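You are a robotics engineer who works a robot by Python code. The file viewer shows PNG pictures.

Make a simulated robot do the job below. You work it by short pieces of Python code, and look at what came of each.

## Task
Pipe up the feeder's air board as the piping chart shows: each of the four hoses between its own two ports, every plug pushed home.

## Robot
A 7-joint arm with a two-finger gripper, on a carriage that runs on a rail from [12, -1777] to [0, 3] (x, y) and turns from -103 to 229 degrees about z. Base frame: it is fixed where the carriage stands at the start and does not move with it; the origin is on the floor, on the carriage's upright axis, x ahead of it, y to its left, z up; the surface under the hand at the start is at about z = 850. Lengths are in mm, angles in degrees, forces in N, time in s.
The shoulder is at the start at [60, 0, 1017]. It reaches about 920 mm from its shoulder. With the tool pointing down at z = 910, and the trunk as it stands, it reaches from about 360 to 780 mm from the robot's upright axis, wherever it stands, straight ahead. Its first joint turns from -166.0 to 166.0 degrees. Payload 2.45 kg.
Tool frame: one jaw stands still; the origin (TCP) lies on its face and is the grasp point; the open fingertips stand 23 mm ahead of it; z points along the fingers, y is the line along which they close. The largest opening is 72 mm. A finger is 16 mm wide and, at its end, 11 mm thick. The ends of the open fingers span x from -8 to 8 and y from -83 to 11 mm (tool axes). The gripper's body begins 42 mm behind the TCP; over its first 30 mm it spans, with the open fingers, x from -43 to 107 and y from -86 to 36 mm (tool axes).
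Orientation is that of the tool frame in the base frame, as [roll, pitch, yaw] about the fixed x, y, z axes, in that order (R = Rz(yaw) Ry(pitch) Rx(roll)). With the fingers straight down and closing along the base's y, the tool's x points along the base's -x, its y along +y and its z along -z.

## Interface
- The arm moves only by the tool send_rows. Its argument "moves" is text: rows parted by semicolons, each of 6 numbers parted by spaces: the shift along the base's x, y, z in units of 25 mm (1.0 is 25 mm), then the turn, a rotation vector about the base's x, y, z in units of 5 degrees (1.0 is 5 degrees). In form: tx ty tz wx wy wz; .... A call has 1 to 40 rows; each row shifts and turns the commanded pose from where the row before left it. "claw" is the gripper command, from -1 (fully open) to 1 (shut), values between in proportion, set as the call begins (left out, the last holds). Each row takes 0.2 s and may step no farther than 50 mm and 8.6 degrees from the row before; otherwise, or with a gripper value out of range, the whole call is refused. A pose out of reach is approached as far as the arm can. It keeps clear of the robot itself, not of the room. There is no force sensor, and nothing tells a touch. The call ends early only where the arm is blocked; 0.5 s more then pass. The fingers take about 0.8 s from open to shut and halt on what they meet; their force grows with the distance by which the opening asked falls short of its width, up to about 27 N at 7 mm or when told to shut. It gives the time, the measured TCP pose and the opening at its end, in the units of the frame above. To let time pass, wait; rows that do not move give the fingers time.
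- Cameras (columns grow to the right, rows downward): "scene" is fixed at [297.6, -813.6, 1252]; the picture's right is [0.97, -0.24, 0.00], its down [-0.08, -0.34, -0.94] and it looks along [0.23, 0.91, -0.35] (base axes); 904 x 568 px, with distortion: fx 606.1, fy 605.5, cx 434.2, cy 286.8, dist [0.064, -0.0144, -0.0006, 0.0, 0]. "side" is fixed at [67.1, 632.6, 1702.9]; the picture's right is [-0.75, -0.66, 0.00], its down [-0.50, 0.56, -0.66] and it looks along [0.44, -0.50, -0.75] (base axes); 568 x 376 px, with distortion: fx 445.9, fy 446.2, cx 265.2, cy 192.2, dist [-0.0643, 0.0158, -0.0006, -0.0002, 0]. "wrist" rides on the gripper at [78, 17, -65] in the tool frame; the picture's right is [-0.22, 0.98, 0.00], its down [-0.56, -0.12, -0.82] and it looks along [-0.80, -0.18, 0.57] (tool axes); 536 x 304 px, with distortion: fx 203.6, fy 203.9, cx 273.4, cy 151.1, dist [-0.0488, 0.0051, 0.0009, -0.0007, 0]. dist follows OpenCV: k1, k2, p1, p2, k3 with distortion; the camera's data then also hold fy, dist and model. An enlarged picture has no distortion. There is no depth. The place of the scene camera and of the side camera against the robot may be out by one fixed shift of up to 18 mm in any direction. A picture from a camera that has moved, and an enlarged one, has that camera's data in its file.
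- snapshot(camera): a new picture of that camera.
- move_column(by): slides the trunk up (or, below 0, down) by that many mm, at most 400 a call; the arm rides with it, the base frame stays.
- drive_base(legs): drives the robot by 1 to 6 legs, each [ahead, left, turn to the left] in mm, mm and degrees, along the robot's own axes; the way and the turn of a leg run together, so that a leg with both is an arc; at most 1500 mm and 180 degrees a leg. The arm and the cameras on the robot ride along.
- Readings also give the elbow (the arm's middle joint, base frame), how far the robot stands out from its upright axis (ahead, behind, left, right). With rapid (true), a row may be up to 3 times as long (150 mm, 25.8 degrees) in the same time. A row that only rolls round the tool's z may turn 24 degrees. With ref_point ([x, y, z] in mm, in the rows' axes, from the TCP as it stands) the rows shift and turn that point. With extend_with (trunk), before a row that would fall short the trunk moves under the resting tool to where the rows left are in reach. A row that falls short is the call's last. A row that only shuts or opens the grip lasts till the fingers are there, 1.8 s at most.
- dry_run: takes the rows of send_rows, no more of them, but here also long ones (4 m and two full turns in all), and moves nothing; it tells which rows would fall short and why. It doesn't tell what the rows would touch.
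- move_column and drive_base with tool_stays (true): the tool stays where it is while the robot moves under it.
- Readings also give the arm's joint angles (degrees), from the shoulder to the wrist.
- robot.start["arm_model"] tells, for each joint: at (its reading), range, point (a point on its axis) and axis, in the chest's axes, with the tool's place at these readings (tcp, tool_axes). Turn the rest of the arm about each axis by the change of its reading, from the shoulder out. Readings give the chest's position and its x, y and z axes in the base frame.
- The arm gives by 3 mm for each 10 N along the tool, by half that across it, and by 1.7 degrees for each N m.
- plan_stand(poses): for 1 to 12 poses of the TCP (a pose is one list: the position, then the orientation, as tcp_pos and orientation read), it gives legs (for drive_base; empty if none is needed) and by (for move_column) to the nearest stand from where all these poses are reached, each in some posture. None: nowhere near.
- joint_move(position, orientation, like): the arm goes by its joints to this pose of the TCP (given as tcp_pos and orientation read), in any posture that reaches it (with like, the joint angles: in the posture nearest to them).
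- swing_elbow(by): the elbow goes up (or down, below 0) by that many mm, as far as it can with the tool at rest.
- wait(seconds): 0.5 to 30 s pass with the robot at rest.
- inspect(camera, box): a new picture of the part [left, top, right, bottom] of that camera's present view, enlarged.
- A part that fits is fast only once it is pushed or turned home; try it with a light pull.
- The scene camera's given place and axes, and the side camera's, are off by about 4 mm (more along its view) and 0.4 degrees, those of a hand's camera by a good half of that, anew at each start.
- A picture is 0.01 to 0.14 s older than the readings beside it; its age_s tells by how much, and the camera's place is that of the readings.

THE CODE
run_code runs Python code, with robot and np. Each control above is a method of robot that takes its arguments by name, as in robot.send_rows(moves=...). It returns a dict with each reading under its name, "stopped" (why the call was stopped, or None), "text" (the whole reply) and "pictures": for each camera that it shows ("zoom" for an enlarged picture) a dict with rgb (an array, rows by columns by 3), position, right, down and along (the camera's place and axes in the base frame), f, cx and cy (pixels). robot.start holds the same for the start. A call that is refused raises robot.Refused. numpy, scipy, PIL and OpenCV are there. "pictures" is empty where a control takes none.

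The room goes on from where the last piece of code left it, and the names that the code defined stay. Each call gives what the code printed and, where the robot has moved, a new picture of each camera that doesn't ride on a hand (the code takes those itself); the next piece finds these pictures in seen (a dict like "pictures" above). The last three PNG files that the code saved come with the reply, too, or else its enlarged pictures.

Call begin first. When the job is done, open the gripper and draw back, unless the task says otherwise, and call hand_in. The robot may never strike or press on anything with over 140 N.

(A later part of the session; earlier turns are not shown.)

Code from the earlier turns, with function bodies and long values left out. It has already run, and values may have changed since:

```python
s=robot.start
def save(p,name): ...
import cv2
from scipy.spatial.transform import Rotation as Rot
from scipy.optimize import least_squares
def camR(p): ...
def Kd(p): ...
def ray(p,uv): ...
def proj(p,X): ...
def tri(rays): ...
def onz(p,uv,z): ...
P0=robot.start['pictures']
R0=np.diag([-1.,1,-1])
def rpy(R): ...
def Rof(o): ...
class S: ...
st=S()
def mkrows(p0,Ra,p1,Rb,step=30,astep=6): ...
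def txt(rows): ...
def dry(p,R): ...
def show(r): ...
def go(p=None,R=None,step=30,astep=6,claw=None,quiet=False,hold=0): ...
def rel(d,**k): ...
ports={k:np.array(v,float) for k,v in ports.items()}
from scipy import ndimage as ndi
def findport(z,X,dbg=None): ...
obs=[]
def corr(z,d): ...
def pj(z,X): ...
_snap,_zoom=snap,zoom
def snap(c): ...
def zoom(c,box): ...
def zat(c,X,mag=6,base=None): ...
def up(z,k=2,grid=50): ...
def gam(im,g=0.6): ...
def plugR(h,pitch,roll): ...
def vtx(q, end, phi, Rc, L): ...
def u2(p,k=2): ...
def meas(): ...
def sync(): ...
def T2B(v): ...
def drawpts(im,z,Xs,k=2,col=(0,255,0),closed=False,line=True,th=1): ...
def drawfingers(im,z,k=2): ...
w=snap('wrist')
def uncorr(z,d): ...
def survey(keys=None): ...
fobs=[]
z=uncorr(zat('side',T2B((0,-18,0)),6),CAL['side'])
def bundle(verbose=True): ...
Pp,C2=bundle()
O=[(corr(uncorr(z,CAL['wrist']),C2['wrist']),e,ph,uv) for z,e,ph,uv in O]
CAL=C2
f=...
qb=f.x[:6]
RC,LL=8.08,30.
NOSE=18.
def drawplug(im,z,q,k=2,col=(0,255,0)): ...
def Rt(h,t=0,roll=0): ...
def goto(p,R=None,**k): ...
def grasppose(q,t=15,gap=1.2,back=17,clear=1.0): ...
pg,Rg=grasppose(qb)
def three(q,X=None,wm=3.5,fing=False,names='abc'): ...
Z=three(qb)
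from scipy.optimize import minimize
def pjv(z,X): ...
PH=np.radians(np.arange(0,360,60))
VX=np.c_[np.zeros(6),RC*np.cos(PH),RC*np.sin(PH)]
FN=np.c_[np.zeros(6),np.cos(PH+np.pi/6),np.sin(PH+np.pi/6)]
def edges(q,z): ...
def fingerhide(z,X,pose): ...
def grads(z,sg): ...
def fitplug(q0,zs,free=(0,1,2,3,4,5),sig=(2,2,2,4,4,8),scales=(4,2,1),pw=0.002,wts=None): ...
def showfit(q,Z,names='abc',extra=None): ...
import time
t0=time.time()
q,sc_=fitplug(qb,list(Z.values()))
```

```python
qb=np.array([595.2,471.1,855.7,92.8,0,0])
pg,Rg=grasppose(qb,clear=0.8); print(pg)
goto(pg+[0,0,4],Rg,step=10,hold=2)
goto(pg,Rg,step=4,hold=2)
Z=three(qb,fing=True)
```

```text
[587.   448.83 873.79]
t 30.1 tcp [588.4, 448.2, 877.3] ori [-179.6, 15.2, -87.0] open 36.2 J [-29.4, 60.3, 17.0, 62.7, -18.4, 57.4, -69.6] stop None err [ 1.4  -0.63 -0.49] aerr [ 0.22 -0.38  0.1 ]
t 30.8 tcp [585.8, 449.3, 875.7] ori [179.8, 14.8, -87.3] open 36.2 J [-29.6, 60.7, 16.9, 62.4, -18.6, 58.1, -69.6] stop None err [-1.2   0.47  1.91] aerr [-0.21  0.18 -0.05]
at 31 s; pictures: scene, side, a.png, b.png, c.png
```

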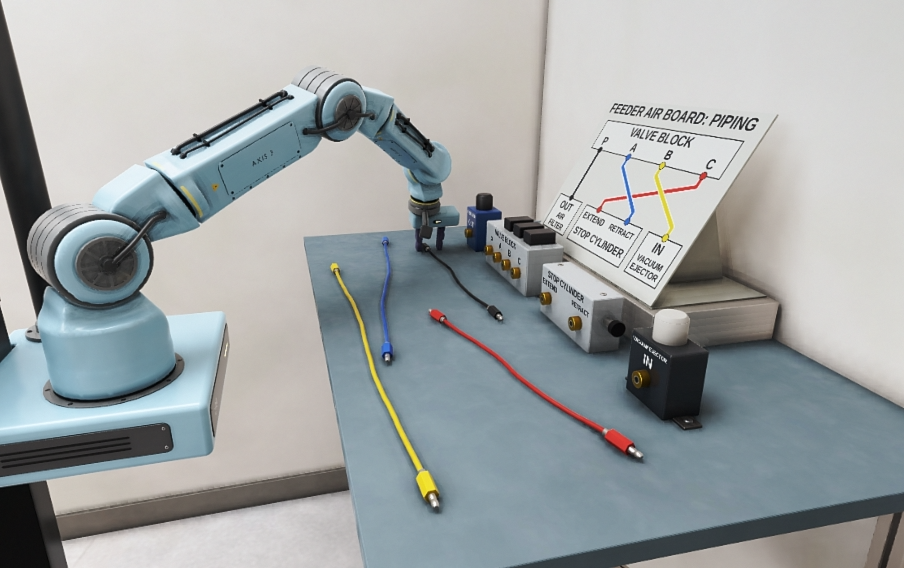

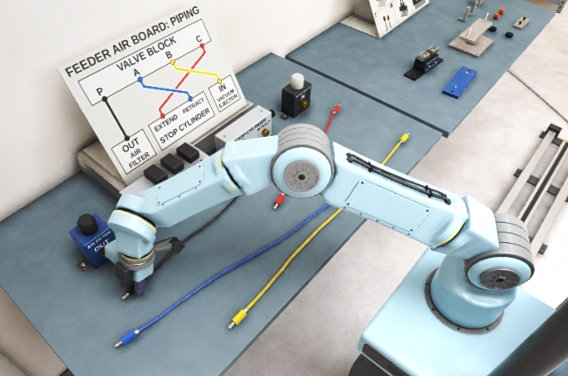

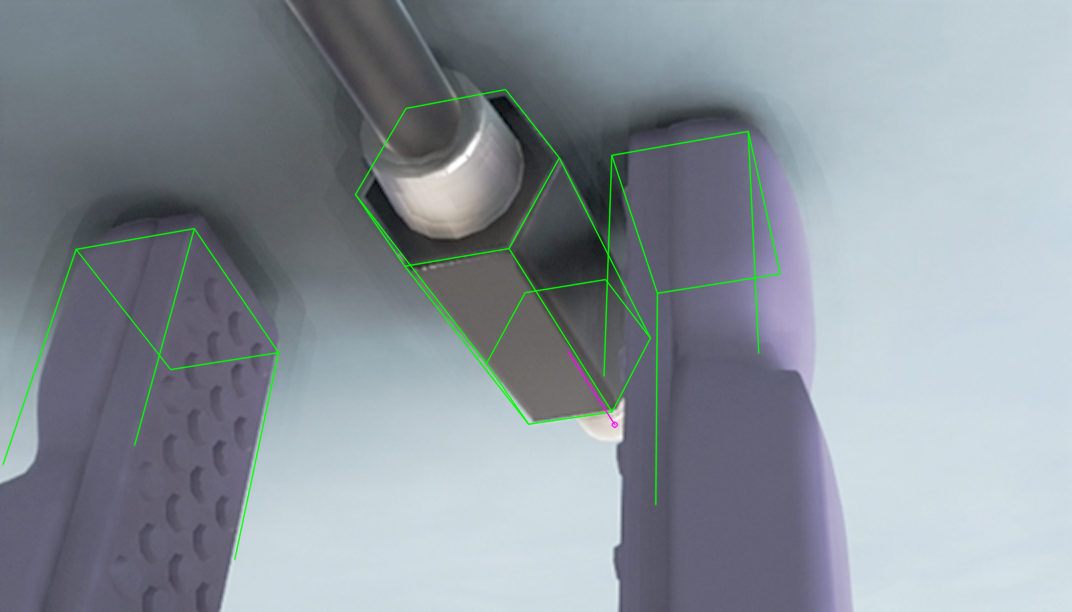

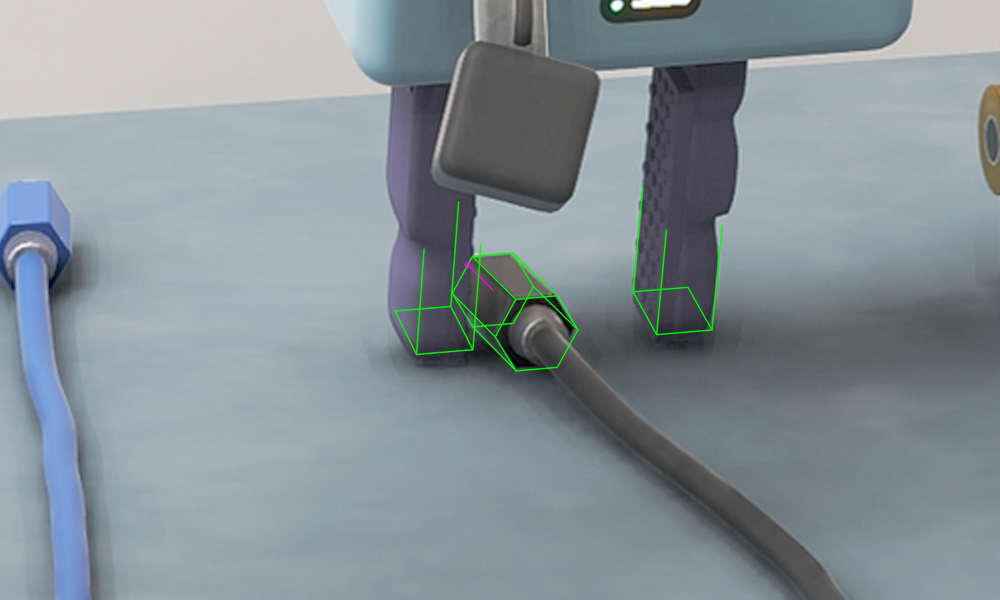

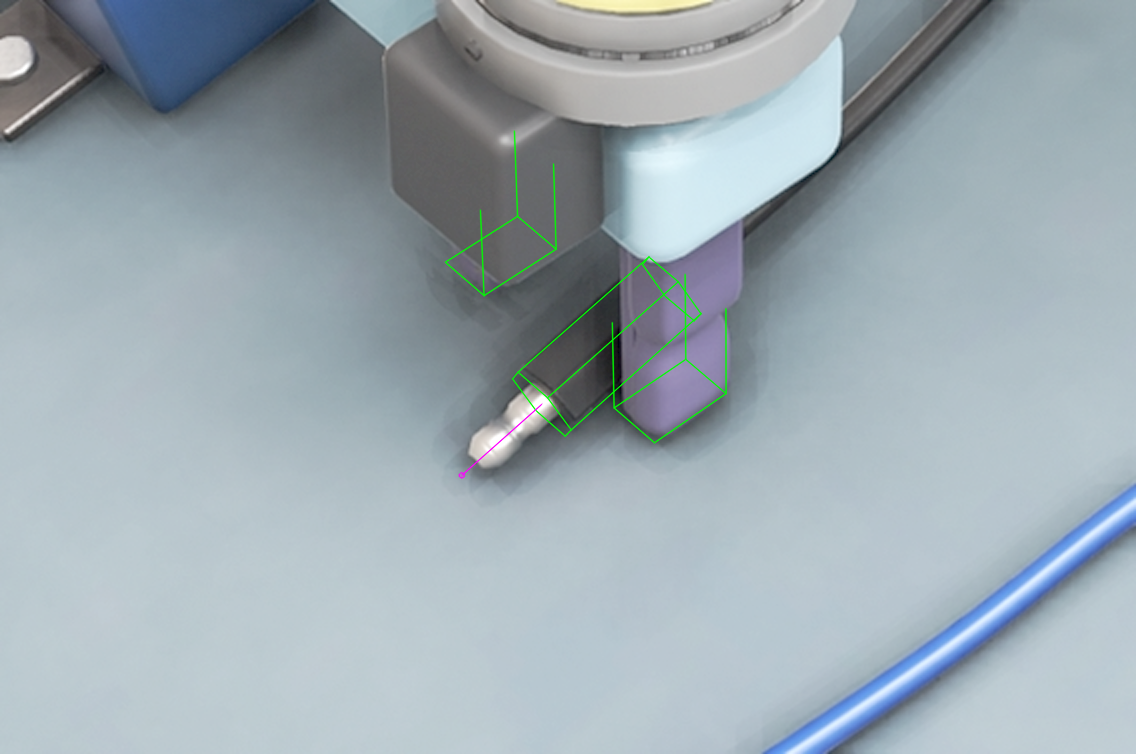

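```python
def settle(t=0.5,quiet=False):
    st.last=robot.wait(seconds=t)
    if not quiet: show(st.last)
for i in range(3):
    settle(); w=_snap('wrist'); p,R=meas(); print(R.T@(w['position']-p), Rot.from_matrix(camR(w)@R).as_rotvec(degrees=True))
Z=three(qb,fing=True)
```

```text
t 31.3 tcp [585.8, 449.3, 875.7] ori [179.8, 14.9, -87.3] open 36.2 J [-29.5, 60.7, 16.9, 62.3, -18.6, 58.2, -69.6] stop None err [-1.2   0.47  1.91] aerr [-0.11  0.19 -0.05]
[ 78.63  17.   -64.22] [ 39.06  48.62 -93.56]
t 31.8 tcp [585.8, 449.3, 875.7] ori [179.8, 14.9, -87.3] open 36.2 J [-29.5, 60.7, 16.9, 62.3, -18.6, 58.2, -69.6] stop None err [-1.2   0.47  1.91] aerr [-0.11  0.19 -0.05]
[ 78.72  17.01 -64.25] [ 39.06  48.62 -93.56]
t 32.3 tcp [585.8, 449.3, 875.8] ori [179.8, 14.9, -87.3] open 36.2 J [-29.5, 60.7, 16.9, 62.3, -18.6, 58.2, -69.6] stop None err [-1.2   0.47  2.01] aerr [-0.11  0.19 -0.05]
[ 78.75  17.01 -64.15] [ 39.06  48.62 -93.56]
at 32 s; pictures: scene, side, a.png, b.png, c.png
```

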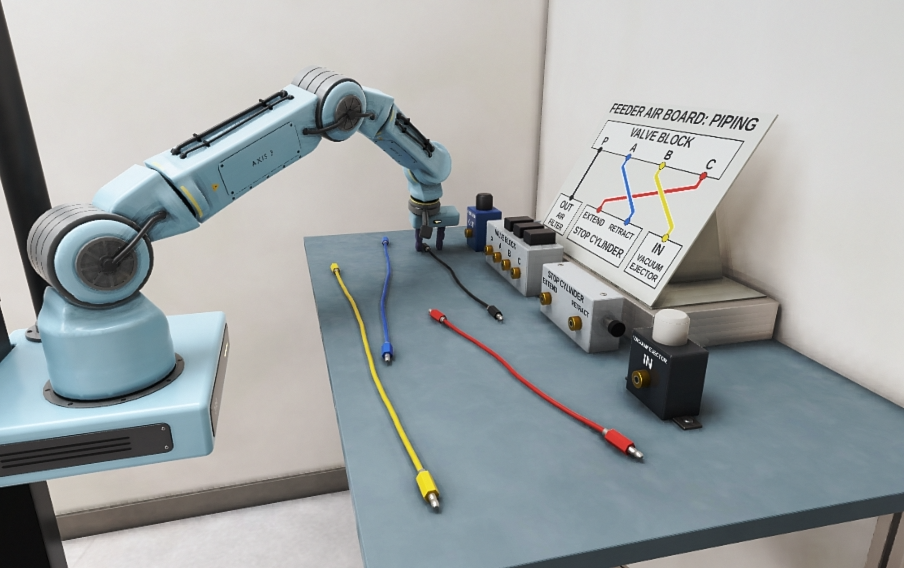

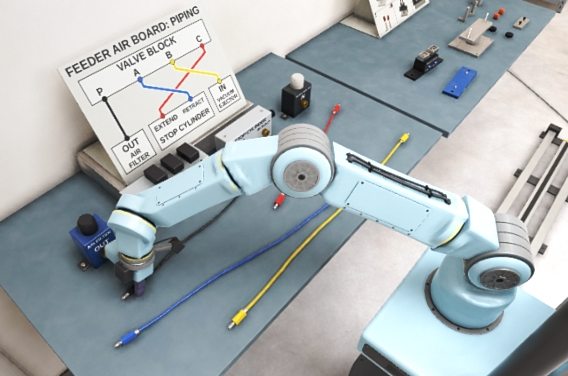

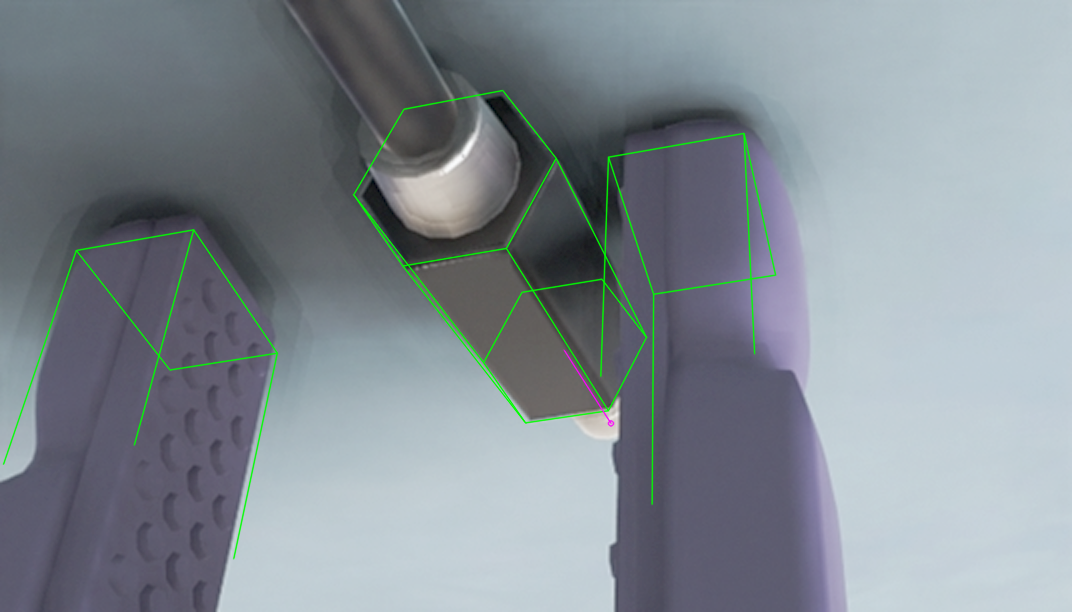

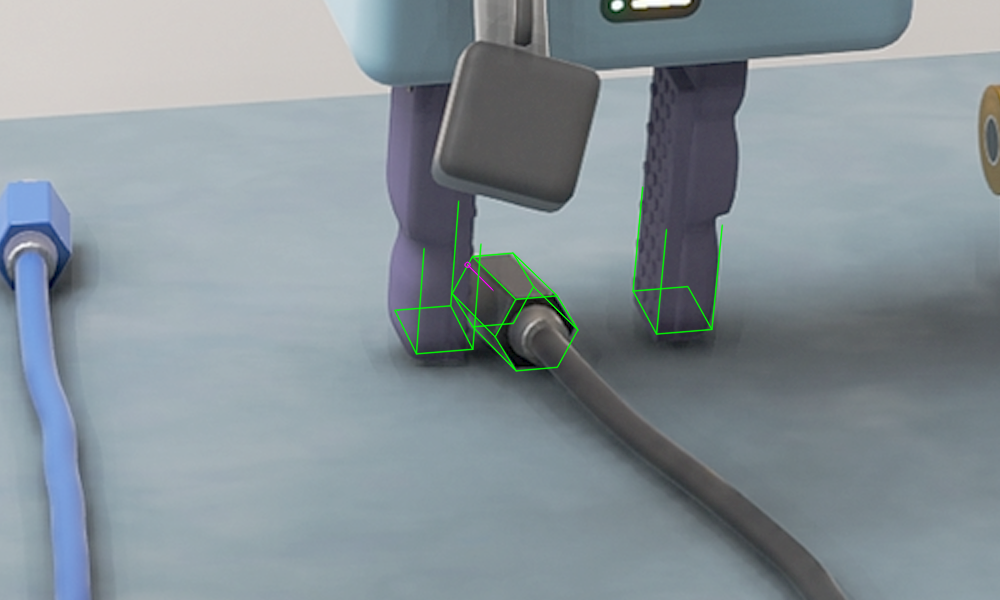

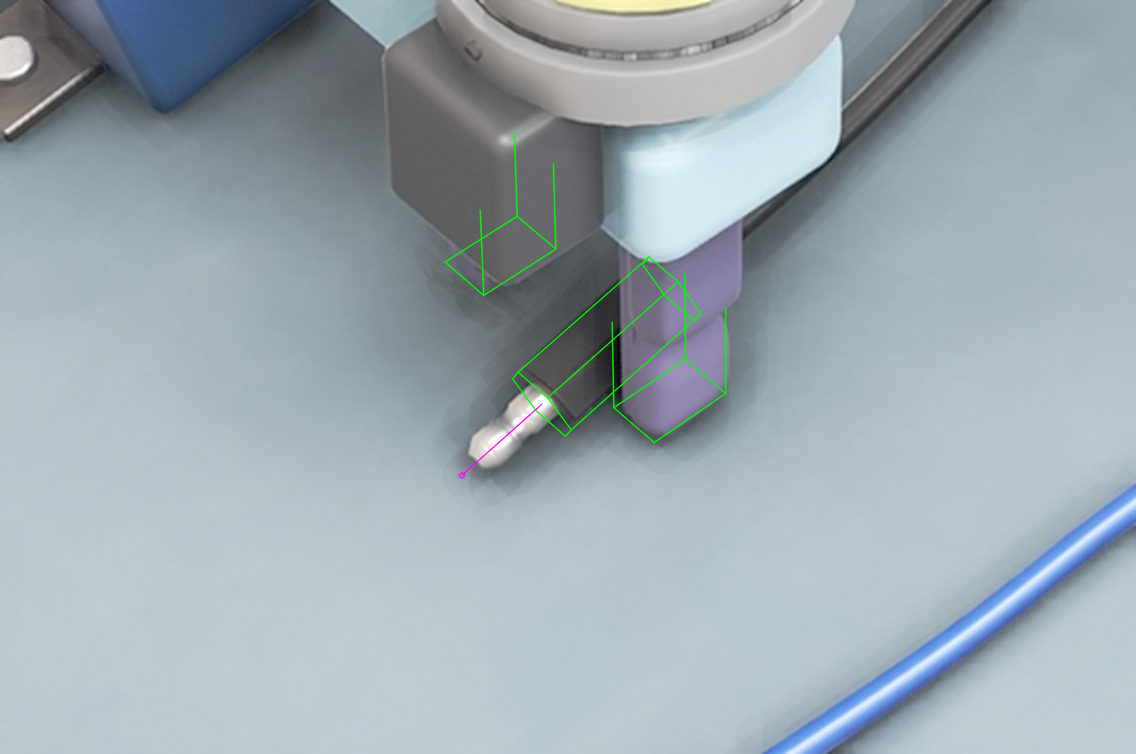

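```python
seen_t={}
for o in obs:
    if o['cam']=='wrist': seen_t[o['t']]=o
A=[];B=[]
for t,o in seen_t.items():
    R=Rof(o['ori']); a=R.T@(o['z']['position']-o['tcp']); b=Rot.from_matrix(camR(o['z'])@R); A.append(a);B.append(b)
    print(t,a,b.as_rotvec(degrees=True))
A=np.array(A); CR=Rot.concatenate(B).mean().as_matrix(); CP=A.mean(0)
print(CP,A.std(0)); print(CR.round(4))
w0=P0['wrist']; R=Rof(s['orientation']); print(R.T@(w0['position']-s['tcp_pos']), (camR(w0)@R0).round(4))
```

```text
1.9 [ 79.06  16.27 -63.64] [ 39.08  48.7  -93.66]
3.7 [ 77.88  16.16 -66.56] [ 39.21  48.78 -93.74]
5.2 [ 77.98  18.02 -64.33] [ 39.21  48.9  -93.38]
6.7 [ 77.89  17.29 -64.01] [ 39.12  48.93 -93.66]
8.0 [ 77.38  17.08 -66.06] [ 38.98  48.74 -93.7 ]
9.3 [ 76.98  16.49 -63.68] [ 39.04  48.75 -93.7 ]
10.8 [ 78.1   17.52 -63.68] [ 39.07  48.77 -93.75]
12.1 [ 77.53  15.97 -66.18] [ 38.89  48.68 -93.69]
13.5 [ 77.67  17.59 -63.98] [ 39.16  48.85 -93.7 ]
15.2 [ 78.5   16.45 -64.19] [ 39.23  48.77 -93.71]
16.7 [ 78.94  17.99 -65.26] [ 39.07  48.73 -93.57]
18.1 [ 78.01  16.87 -65.63] [ 39.16  48.73 -93.63]
19.3 [ 75.32  16.16 -64.81] [ 38.94  48.72 -93.54]
28.2 [ 77.68  15.48 -64.65] [ 39.13  48.77 -93.54]
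[ 77.78  16.81 -64.76] [0.87 0.76 0.97]
[[-0.22  0.98  0.  ]
 [-0.56 -0.12 -0.82]
 [-0.8  -0.18  0.57]]
[ 78.43  17.85 -64.83] [[-0.22  0.98 -0.  ]
 [-0.56 -0.12 -0.82]
 [-0.8  -0.18  0.58]]
at 32 s; pictures: none, as the robot has not moved
```

```python
CP=np.array([77.9,16.9,-64.9])
def fusepose(z,tcp,ori):
    Rc=camR(z).T@CR; Rc=Rot.from_matrix(Rc); Rm=Rot.concatenate([Rc,Rot.from_euler('xyz',ori,degrees=True)]).mean().as_matrix()
    return (z['position']-Rm@CP+np.array(tcp))/2,Rm
def setcam(z,p,R):
    z=dict(z); z['position']=p+R@CP; z['right'],z['down'],z['along']=CR@R.T; return z
for o in obs:
    if o['cam']=='wrist' and not o.get('fused'):
        o['z']=setcam(o['z'],*fusepose(o['z'],o['tcp'],o['ori'])); o['fused']=True
# finger constraints in tool frame
zf=setcam(fobs[0][1],np.zeros(3),np.eye(3))
fobs=[('wrist',zf,np.array(v,float),u2(uv),2.0) for v,uv in [((8,0,23),(770,187)),((8,-36.2,23),(290,274)),((-8,-36.2,23),(381,412))]]+[(c,z,X,uv,sg*1.6) for c,z,X,uv,sg in fobs[3:]]
def fuse():
    st.fp,st.fR=fusepose(_snap('wrist'),st.last['tcp_pos'],st.last['orientation']); st.ft=st.last['clock']
def meas():
    if getattr(st,'ft',None)!=st.last['clock']: fuse()
    return st.fp.copy(),st.fR.copy()
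def _fix(z,c):
    if c=='wrist': z=setcam(z,*meas())
    z=corr(z,CAL[c]); z['pose']=(*meas(),st.last['opening']); return z
def snap(c): return _fix(_snap(c),c)
def zoom(c,box): return _fix(_zoom(c,box),c)
zz=uncorr(Z['scene'],CAL['scene'])
for v,uv in [((8,0,23),(470+404,355+271)),((8,-36.2,23),(659+404,338+271))]: fobs.append(('scene',zz,T2B(v),u2(uv),2.4))
Pp,C2=bundle()
CAL=C2; ports.update({k:v.copy() for k,v in Pp.items()}); PF={c:corr(P0[c],CAL[c]) for c in ['scene','side']}
print(meas()[0])
Z={c:zat(c,qb[:3]-plugR(*qb[3:6])[:,0]*8,3.5 if c=='wrist' else 6) for c in ['wrist','scene','side']}
q,sc_=fitplug(qb,[Z['wrist'],Z['scene']],free=(0,1,2,3)); print(q,sc_)
showfit(q,Z,extra=drawfingers)
```

```text
OUT [687.08 446.42 886.42] [0.47 0.33 0.43]
P [688.21 306.48 886.28] [0.42 0.31 0.4 ]
A [688.35 256.66 886.39] [0.34 0.29 0.37]
B [688.63 206.77 886.4 ] [0.34 0.29 0.37]
C [688.96 156.89 886.4 ] [0.37 0.29 0.39]
EXT [690.    24.09 886.35] [0.46 0.31 0.45]
RET [690.76 -79.84 886.35] [0.55 0.36 0.5 ]
IN [ 692.27 -253.    886.14] [0.7  0.6  0.62]
wrist [ 2.8  -0.88 -2.33  0.14 -0.08 -0.16] [0.27 0.32 0.38 0.11 0.07 0.05]
scene [  1.93   9.98 -14.89  -0.02   0.05   0.1 ] [4.28 4.27 6.03 0.2  0.18 0.28]
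side [ 0.77 -3.69 16.57 -0.09  0.    0.1 ] [4.98 5.61 2.24 0.27 0.24 0.18]
1.9 [-0.12  0.28 -0.26  0.03  0.03 -0.  ]
3.7 [ 0.4  -0.19 -0.01 -0.02 -0.04 -0.01]
5.2 [-0.44 -0.24  0.39 -0.01  0.01  0.05]
6.7 [ 0.12  0.15 -0.07  0.02 -0.   -0.02]
8.0 [-0.03  0.1   0.12  0.01  0.03  0.04]
9.3 [-0.16  0.05  0.12  0.   -0.   -0.02]
10.8 [ 0.29 -0.03 -0.28 -0.01 -0.01 -0.01]
12.1 [-0.08  0.17 -0.03  0.01  0.   -0.03]
13.5 [ 0.18  0.09  0.07  0.01 -0.02  0.  ]
15.2 [ 0.02  0.12  0.1   0.02 -0.05  0.03]
16.7 [-0.13 -0.26 -0.09 -0.02  0.04 -0.07]
18.1 [-0.12 -0.32 -0.05 -0.04  0.01 -0.03]
19.3 [-0.01 -0.21 -0.11 -0.01  0.    0.03]
28.2 [-0.06  0.09 -0.04  0.01  0.01  0.01]
wrist [-1.32 -0.21]
wrist [ 0.51 -0.83]
wrist [2.73 1.79]
scene [-0.53  0.66]
scene [-0.48  1.08]
side [-0.31 -0.34]
scene [ 0.67 -0.69]
scene [-1.89  0.22]
[585.71 448.97 875.29]
[595.49 473.45 855.31  94.45   0.     0.  ] 0.2565773748822315
at 32 s; pictures: a.png, b.png, c.png
```

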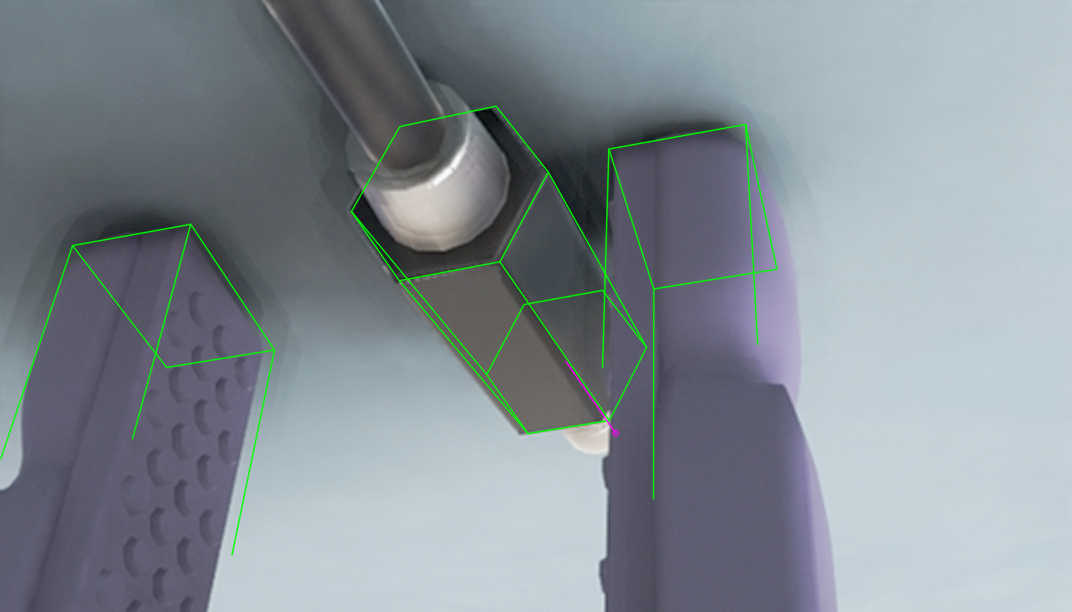

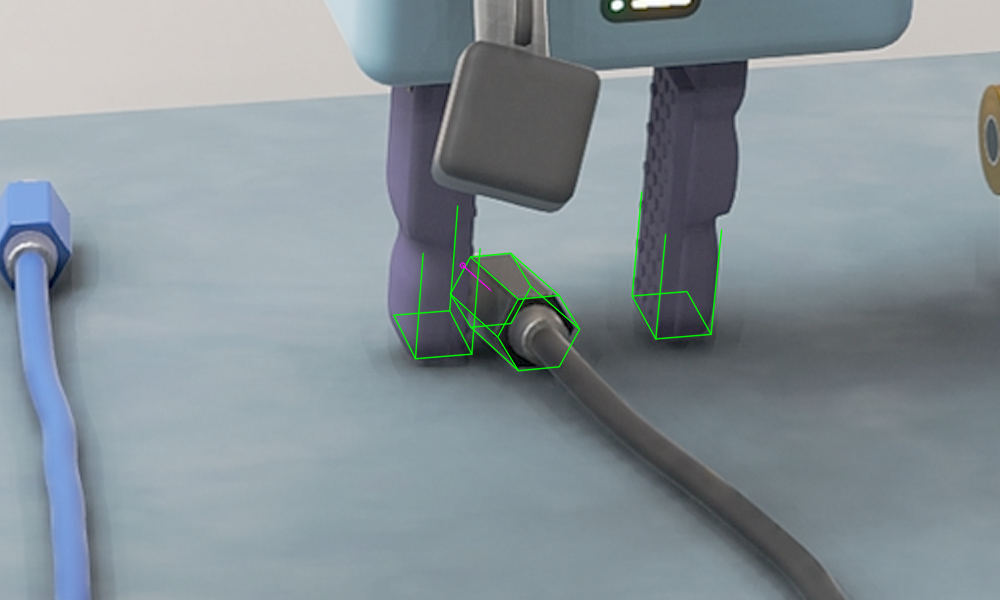

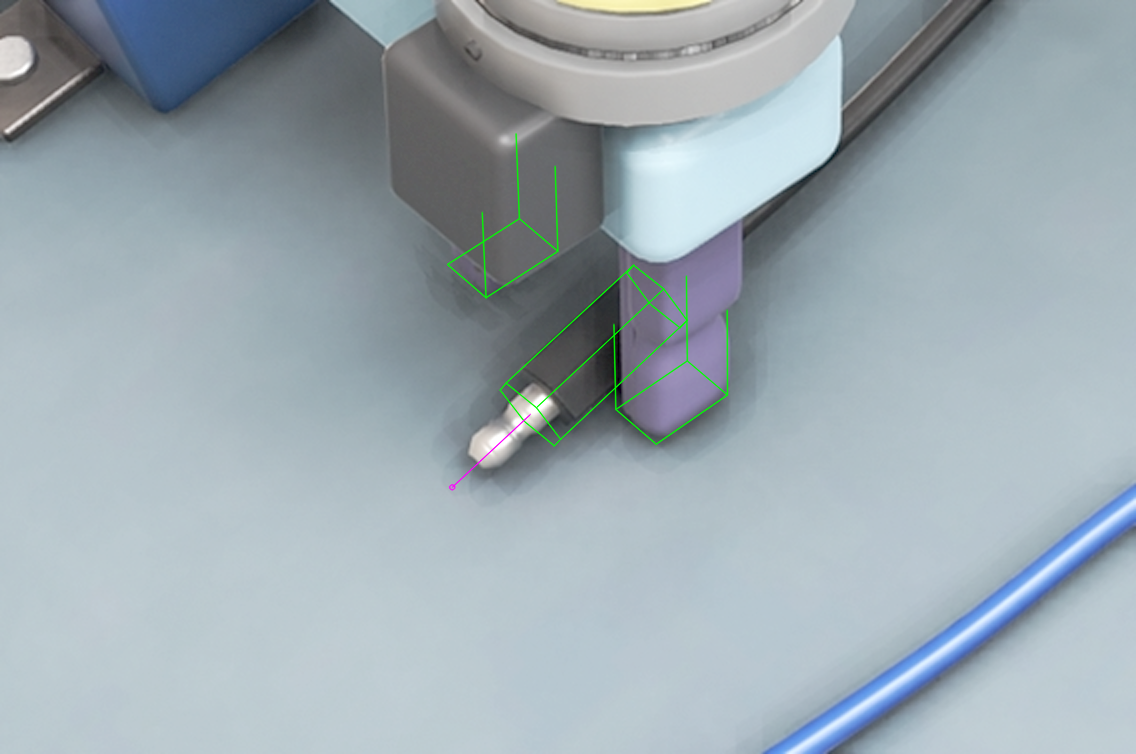

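```python
rel([1.0,0,0],hold=1)
go(claw=-0.0,hold=0,quiet=True)
go(claw=0.45,hold=2)
go(claw=1,hold=4)
Z=three(np.array([594,471,857,92.8,0,0.]))
```

```text
t 32.9 tcp [587.4, 448.2, 875.1] ori [179.8, 14.9, -87.3] open 36.2 J [-29.5, 60.9, 16.9, 62.0, -18.6, 58.4, -69.8] stop None err [-0.6  -0.63  1.31] aerr [-0.11  0.19 -0.05]
t 34.2 tcp [587.3, 448.2, 875.1] ori [179.8, 14.9, -87.3] open 19.9 J [-29.5, 60.9, 16.9, 62.0, -18.6, 58.4, -69.8] stop None err [-0.7  -0.63  1.31] aerr [-0.11  0.19 -0.05]
t 35.8 tcp [587.3, 448.2, 875.2] ori [179.8, 14.8, -87.3] open 14.3 J [-29.5, 60.9, 16.9, 62.0, -18.6, 58.4, -69.8] stop None err [-0.7  -0.63  1.41] aerr [-0.21  0.18 -0.05]
at 36 s; pictures: scene, side, a.png, b.png, c.png
```

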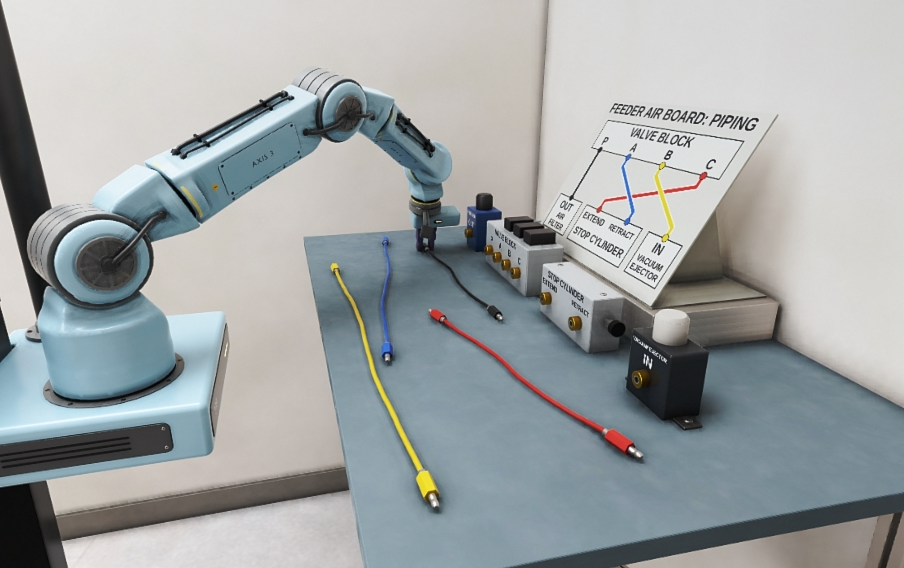

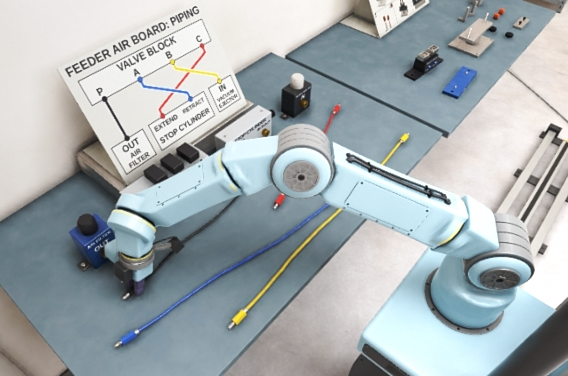

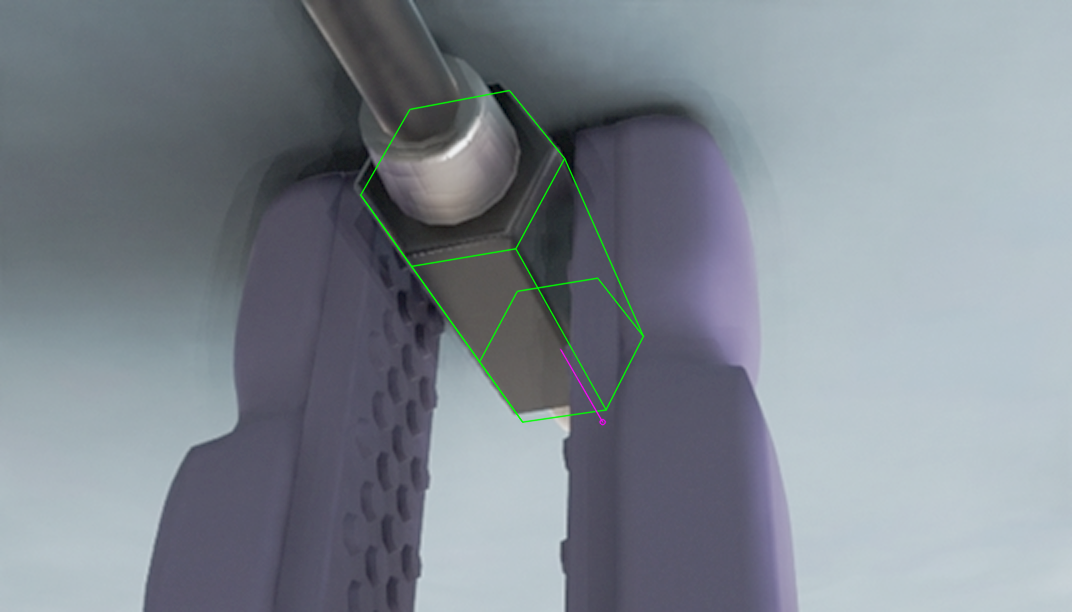

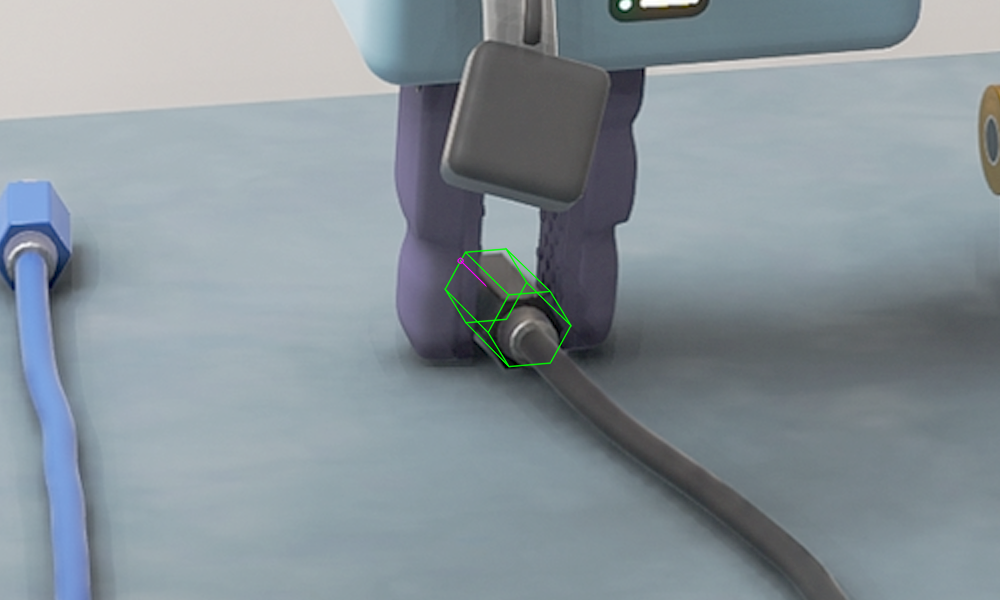

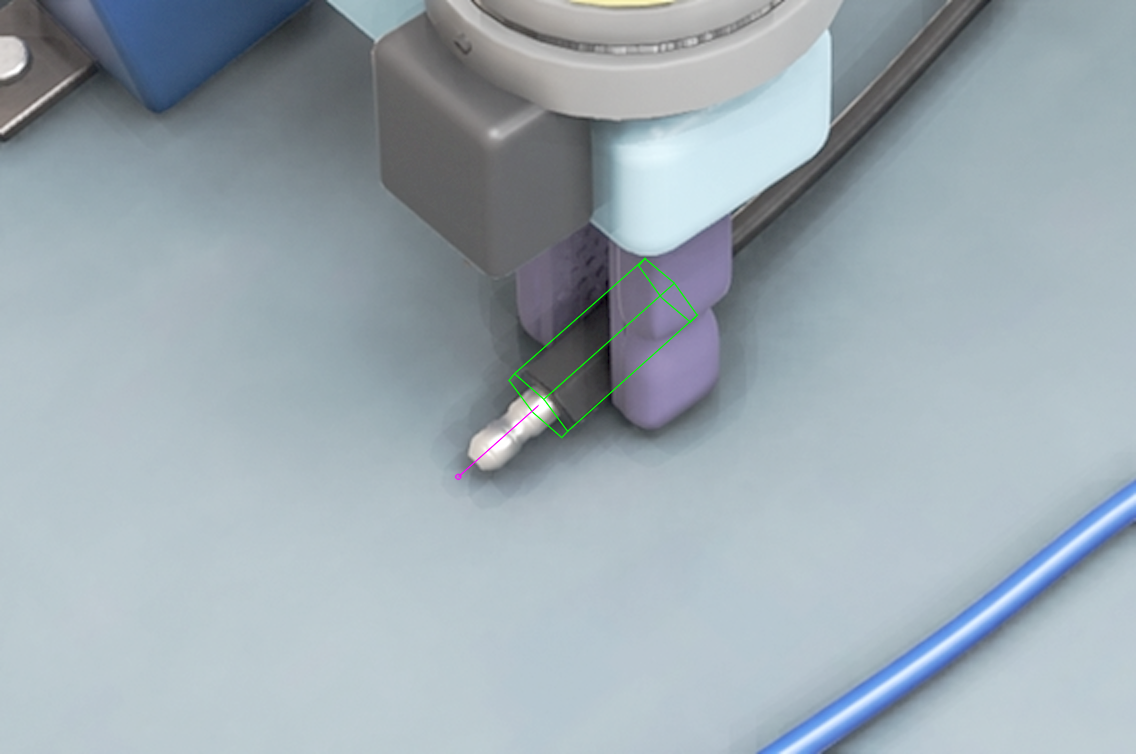

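```python
def q2tool(q,pose=None):
    p,R=pose or meas(); return R.T@(q[:3]-p),R.T@plugR(*q[3:6])
def tool2q(h,pose=None):
    p,R=pose or meas(); e=Rot.from_matrix(R@h[1]).as_euler('ZYX',degrees=True); return np.r_[p+R@h[0],e[0],-e[1],e[2]]
q,sc_=fitplug([594.2,470.5,856.7,92.7,0,0],[Z['wrist']],free=(0,1)); print(q)
H=q2tool(q); print(H[0])
rel([0,0,35],step=12)
go([585,450,910],Rt(0.4,15),step=10,astep=5)
HB=0.4
def tcp_for(H,front,R): return np.array(front)-R@H[0]
ax=plugR(HB,0,0)[:,0]
R=Rt(HB,15,12); pt=tcp_for(H,ports['OUT']-ax*35,R); print(pt)
go(pt,R,step=10,astep=4,hold=2)
print(dry(pt+[42,0,0],R))
Z=three(tool2q(H),X=ports['OUT']-ax*30,wm=3)
```

```text
[594.49 470.82 856.7   92.7    0.     0.  ]
[-17.17  -7.88  23.63]
t 36.9 tcp [587.7, 449.7, 910.7] ori [179.8, 14.8, -87.3] open 14.3 J [-29.6, 58.3, 16.9, 60.8, -19.5, 62.7, -70.8] stop None err [-0.3   0.87  1.91] aerr [-0.21  0.18 -0.05]
t 41.1 tcp [582.6, 451.5, 912.4] ori [179.7, 15.0, -179.7] open 14.3 J [-52.7, 56.8, -19.8, 64.8, -6.4, 57.0, 22.4] stop None err [-2.4  1.5  2.4] aerr [ 0.29  0.   -0.02]
[629.36 449.91 906.04]
t 42.5 tcp [627.4, 451.3, 907.8] ori [167.2, 14.7, 177.4] open 14.3 J [-43.7, 58.1, -11.7, 61.5, 1.9, 49.2, 17.9] stop None err [-1.96  1.39  1.76] aerr [ 0.37 -0.05  0.29]
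every row is in reach
at 43 s; pictures: scene, side, a.png, b.png, c.png
```

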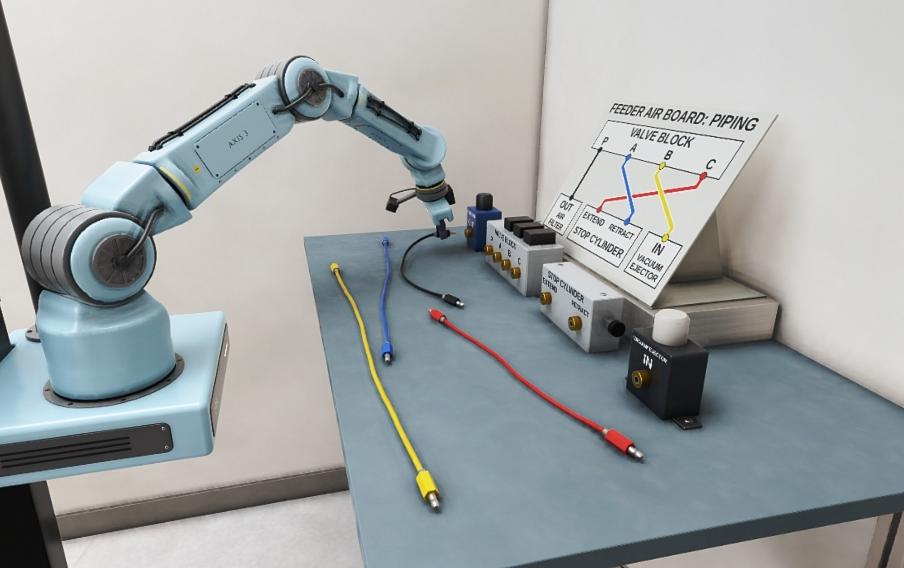

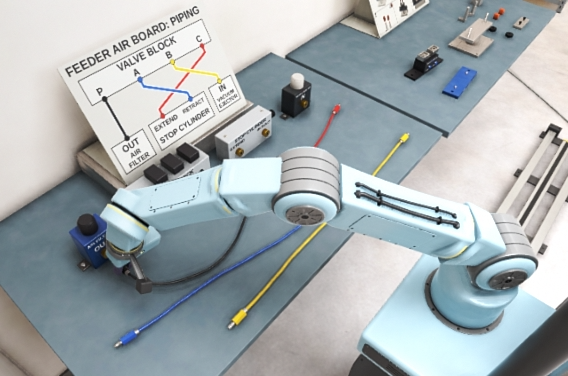

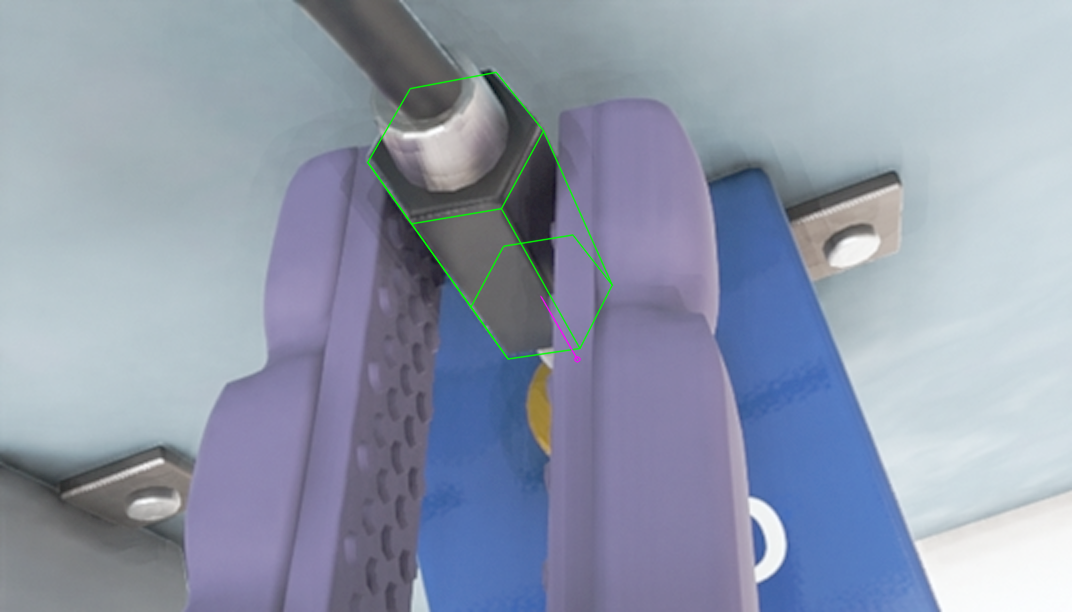

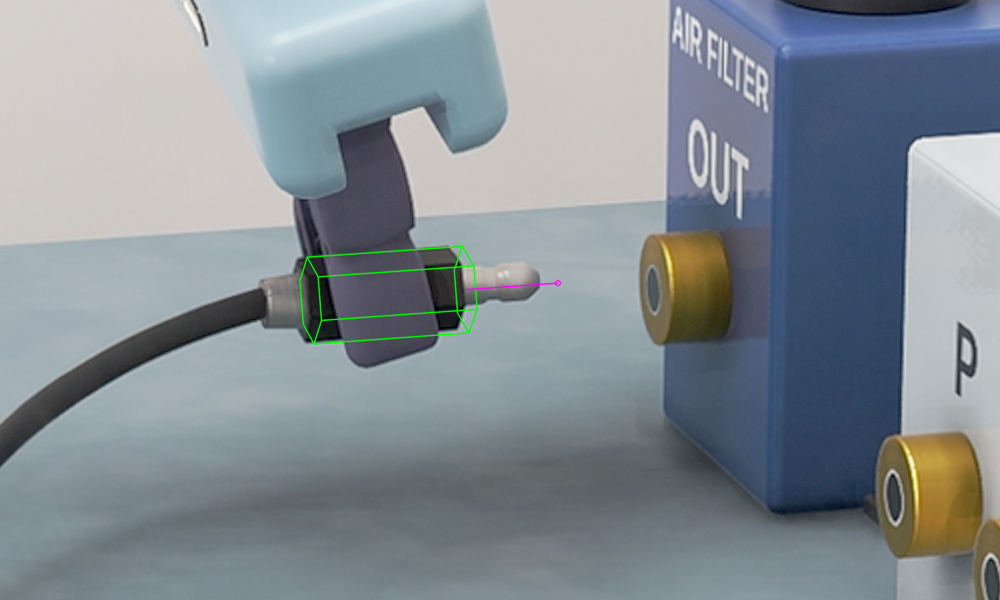

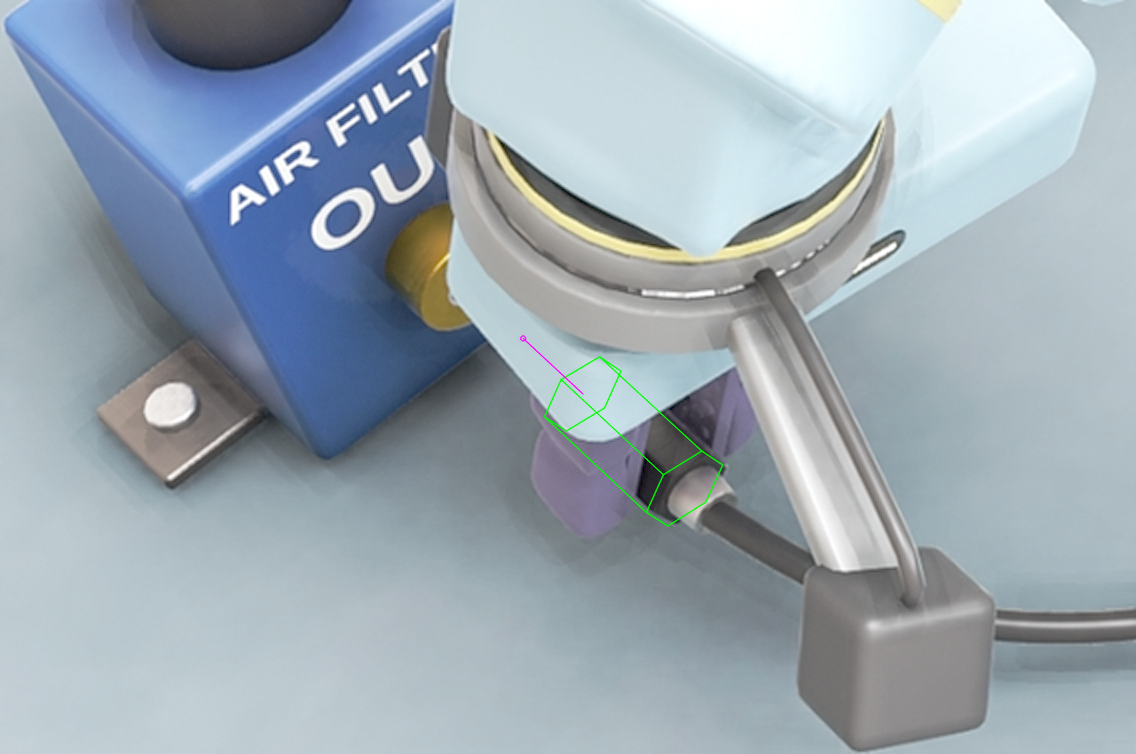

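```python
NOSE=16.
def circ(c,r,n=48,R=None):
    R=plugR(HB,0,0) if R is None else R
    a=np.linspace(0,2*np.pi,n,endpoint=False); return c+np.c_[0*a,r*np.cos(a),r*np.sin(a)]@R.T
def drawport(im,z,key,k=2):
    for r in (4.7,11): drawpts(im,z,circ(ports[key],r),k,(255,0,0),closed=True)
    drawpts(im,z,[ports[key],ports[key]-ax*60],k,(255,0,0))
q0=tool2q(H); print(q0)
q,sc_=fitplug(q0+[-1.5,0,.5,0,0,0],[Z['wrist'],Z['scene']],sig=(2,1,1,1,3,5),scales=(2,1)); print(q,sc_, q2tool(q)[0])
showfit(q,Z,extra=lambda im,z:drawport(im,z,'OUT'))
print(ports['OUT'])
```

```text
[650.71 447.57 888.27   0.49   0.22  12.18]
[648.46 447.59 888.7    0.5    0.76  12.03] 0.301031849641733 [-15.1   -7.75  22.65]
[687.08 446.42 886.42]
at 43 s; pictures: a.png, b.png, c.png
```

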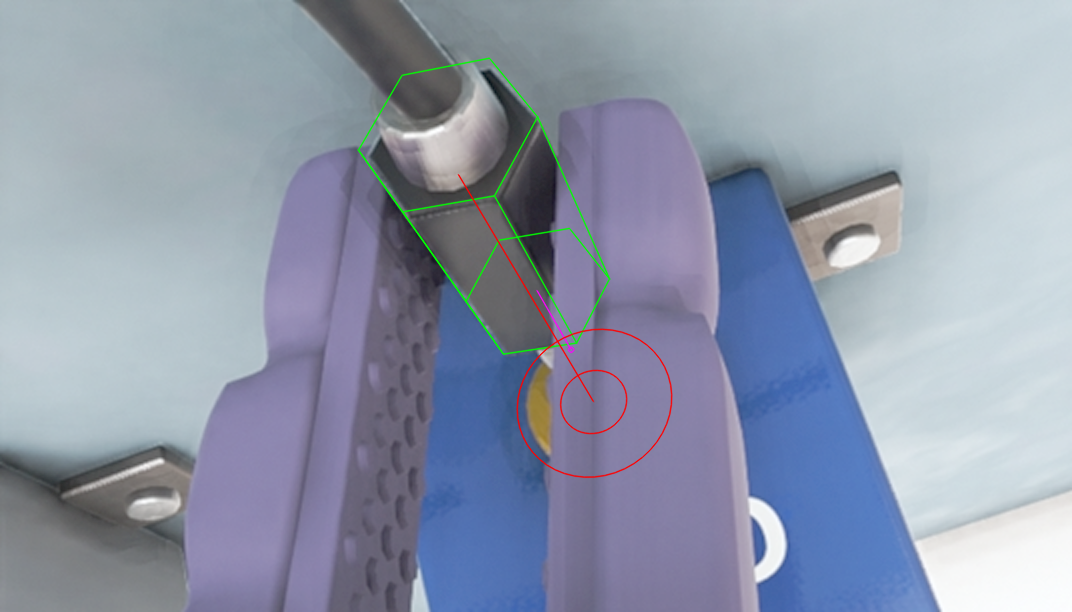

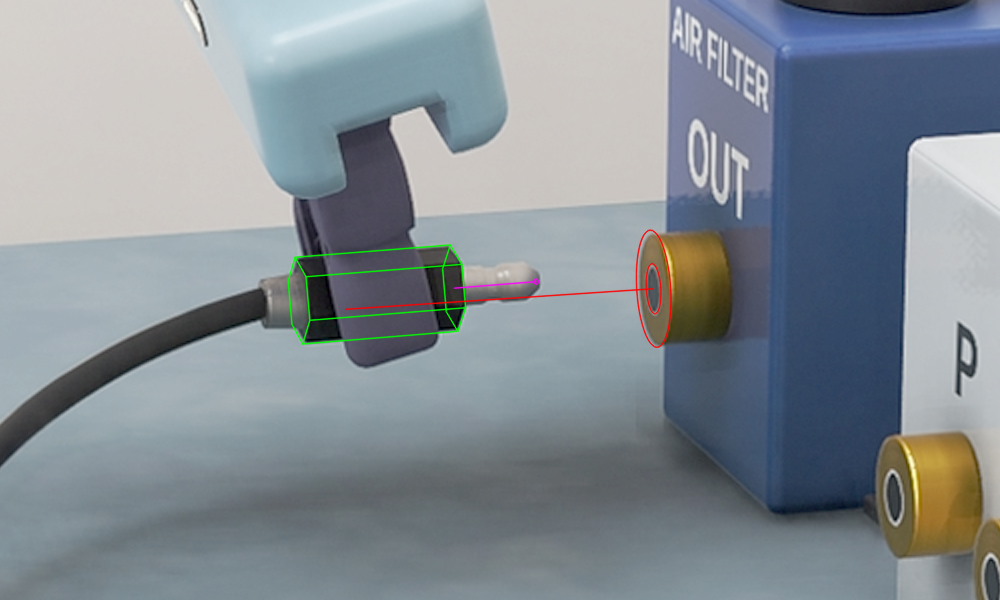

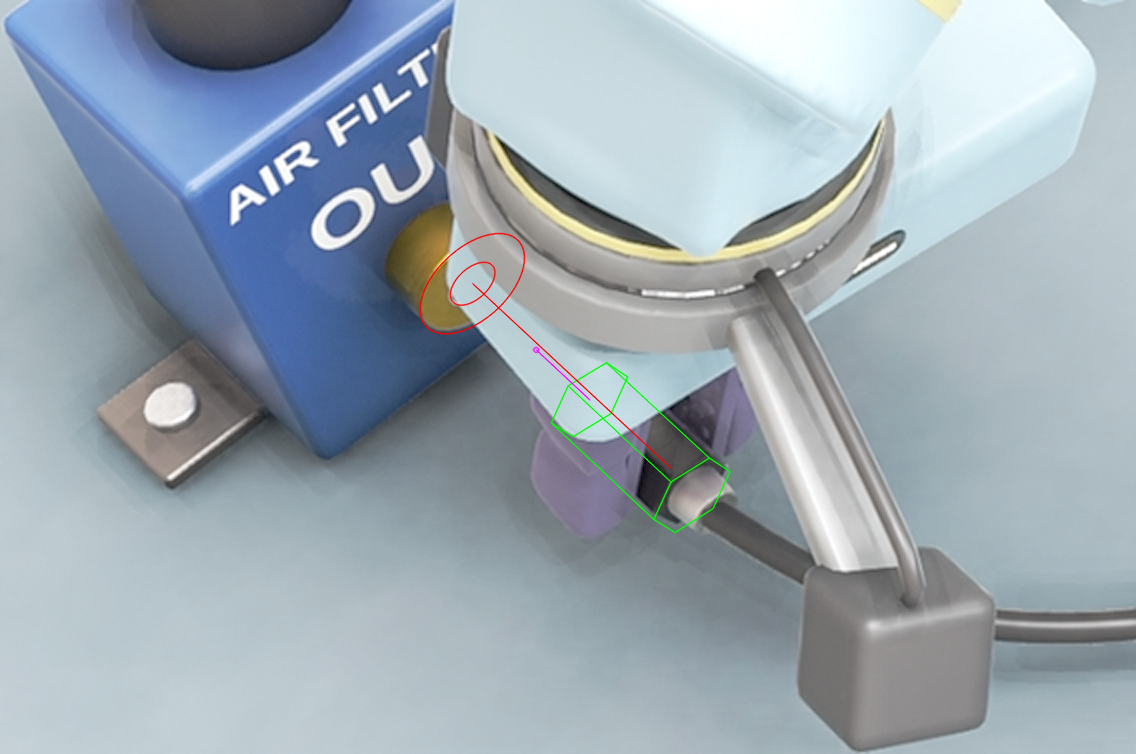

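```python
ds=[]
for o in obs:
    if o['cam']=='wrist':
        z=corr(o['z'],CAL['wrist']); e=cv2.fitEllipse((pjv(z,circ(ports[o['k']],4.7))).astype(np.float32))
        ds.append(4.7*np.sqrt((o['e'][1][0]+1)*(o['e'][1][1]+1)/e[1][0]/e[1][1]))
print(np.median(ds))
RW=float(np.median(ds)); RP=10.2
def drawport(im,z,key,k=2):
    for r in (RW,RP): drawpts(im,z,circ(ports[key],r),k,(255,0,0),closed=True)
    drawpts(im,z,[ports[key],ports[key]-ax*60],k,(255,0,0))
H=q2tool(q+[0.6,0,-0.2,0,0,0])
def look(key,H,X=None,wm=3,cams=('wrist','scene','side')):
    X=ports[key]-ax*20 if X is None else X
    Z={c:zat(c,X,wm if c=='wrist' else 6) for c in cams}
    q=tool2q(H); d=plugR(HB,0,0).T@(q[:3]-ports[key]); print('front face rel. port',d,'angles',q[3:])
    showfit(q,Z,extra=lambda im,z:drawport(im,z,key)); return Z
rel([18,-0.9,-2.7],step=6,hold=2)
Z=look('OUT',H)
```

```text
4.924909282152812
t 43.8 tcp [646.6, 450.5, 903.5] ori [167.2, 14.7, 177.4] open 14.3 J [-42.3, 60.8, -11.7, 56.0, 1.0, 52.5, 16.7] stop None err [-0.76  1.49  0.16] aerr [ 0.37 -0.05  0.29]
front face rel. port [-20.05   1.01  -1.89] angles [ 0.46  0.66 11.97]
at 44 s; pictures: scene, side, a.png, b.png, c.png
```

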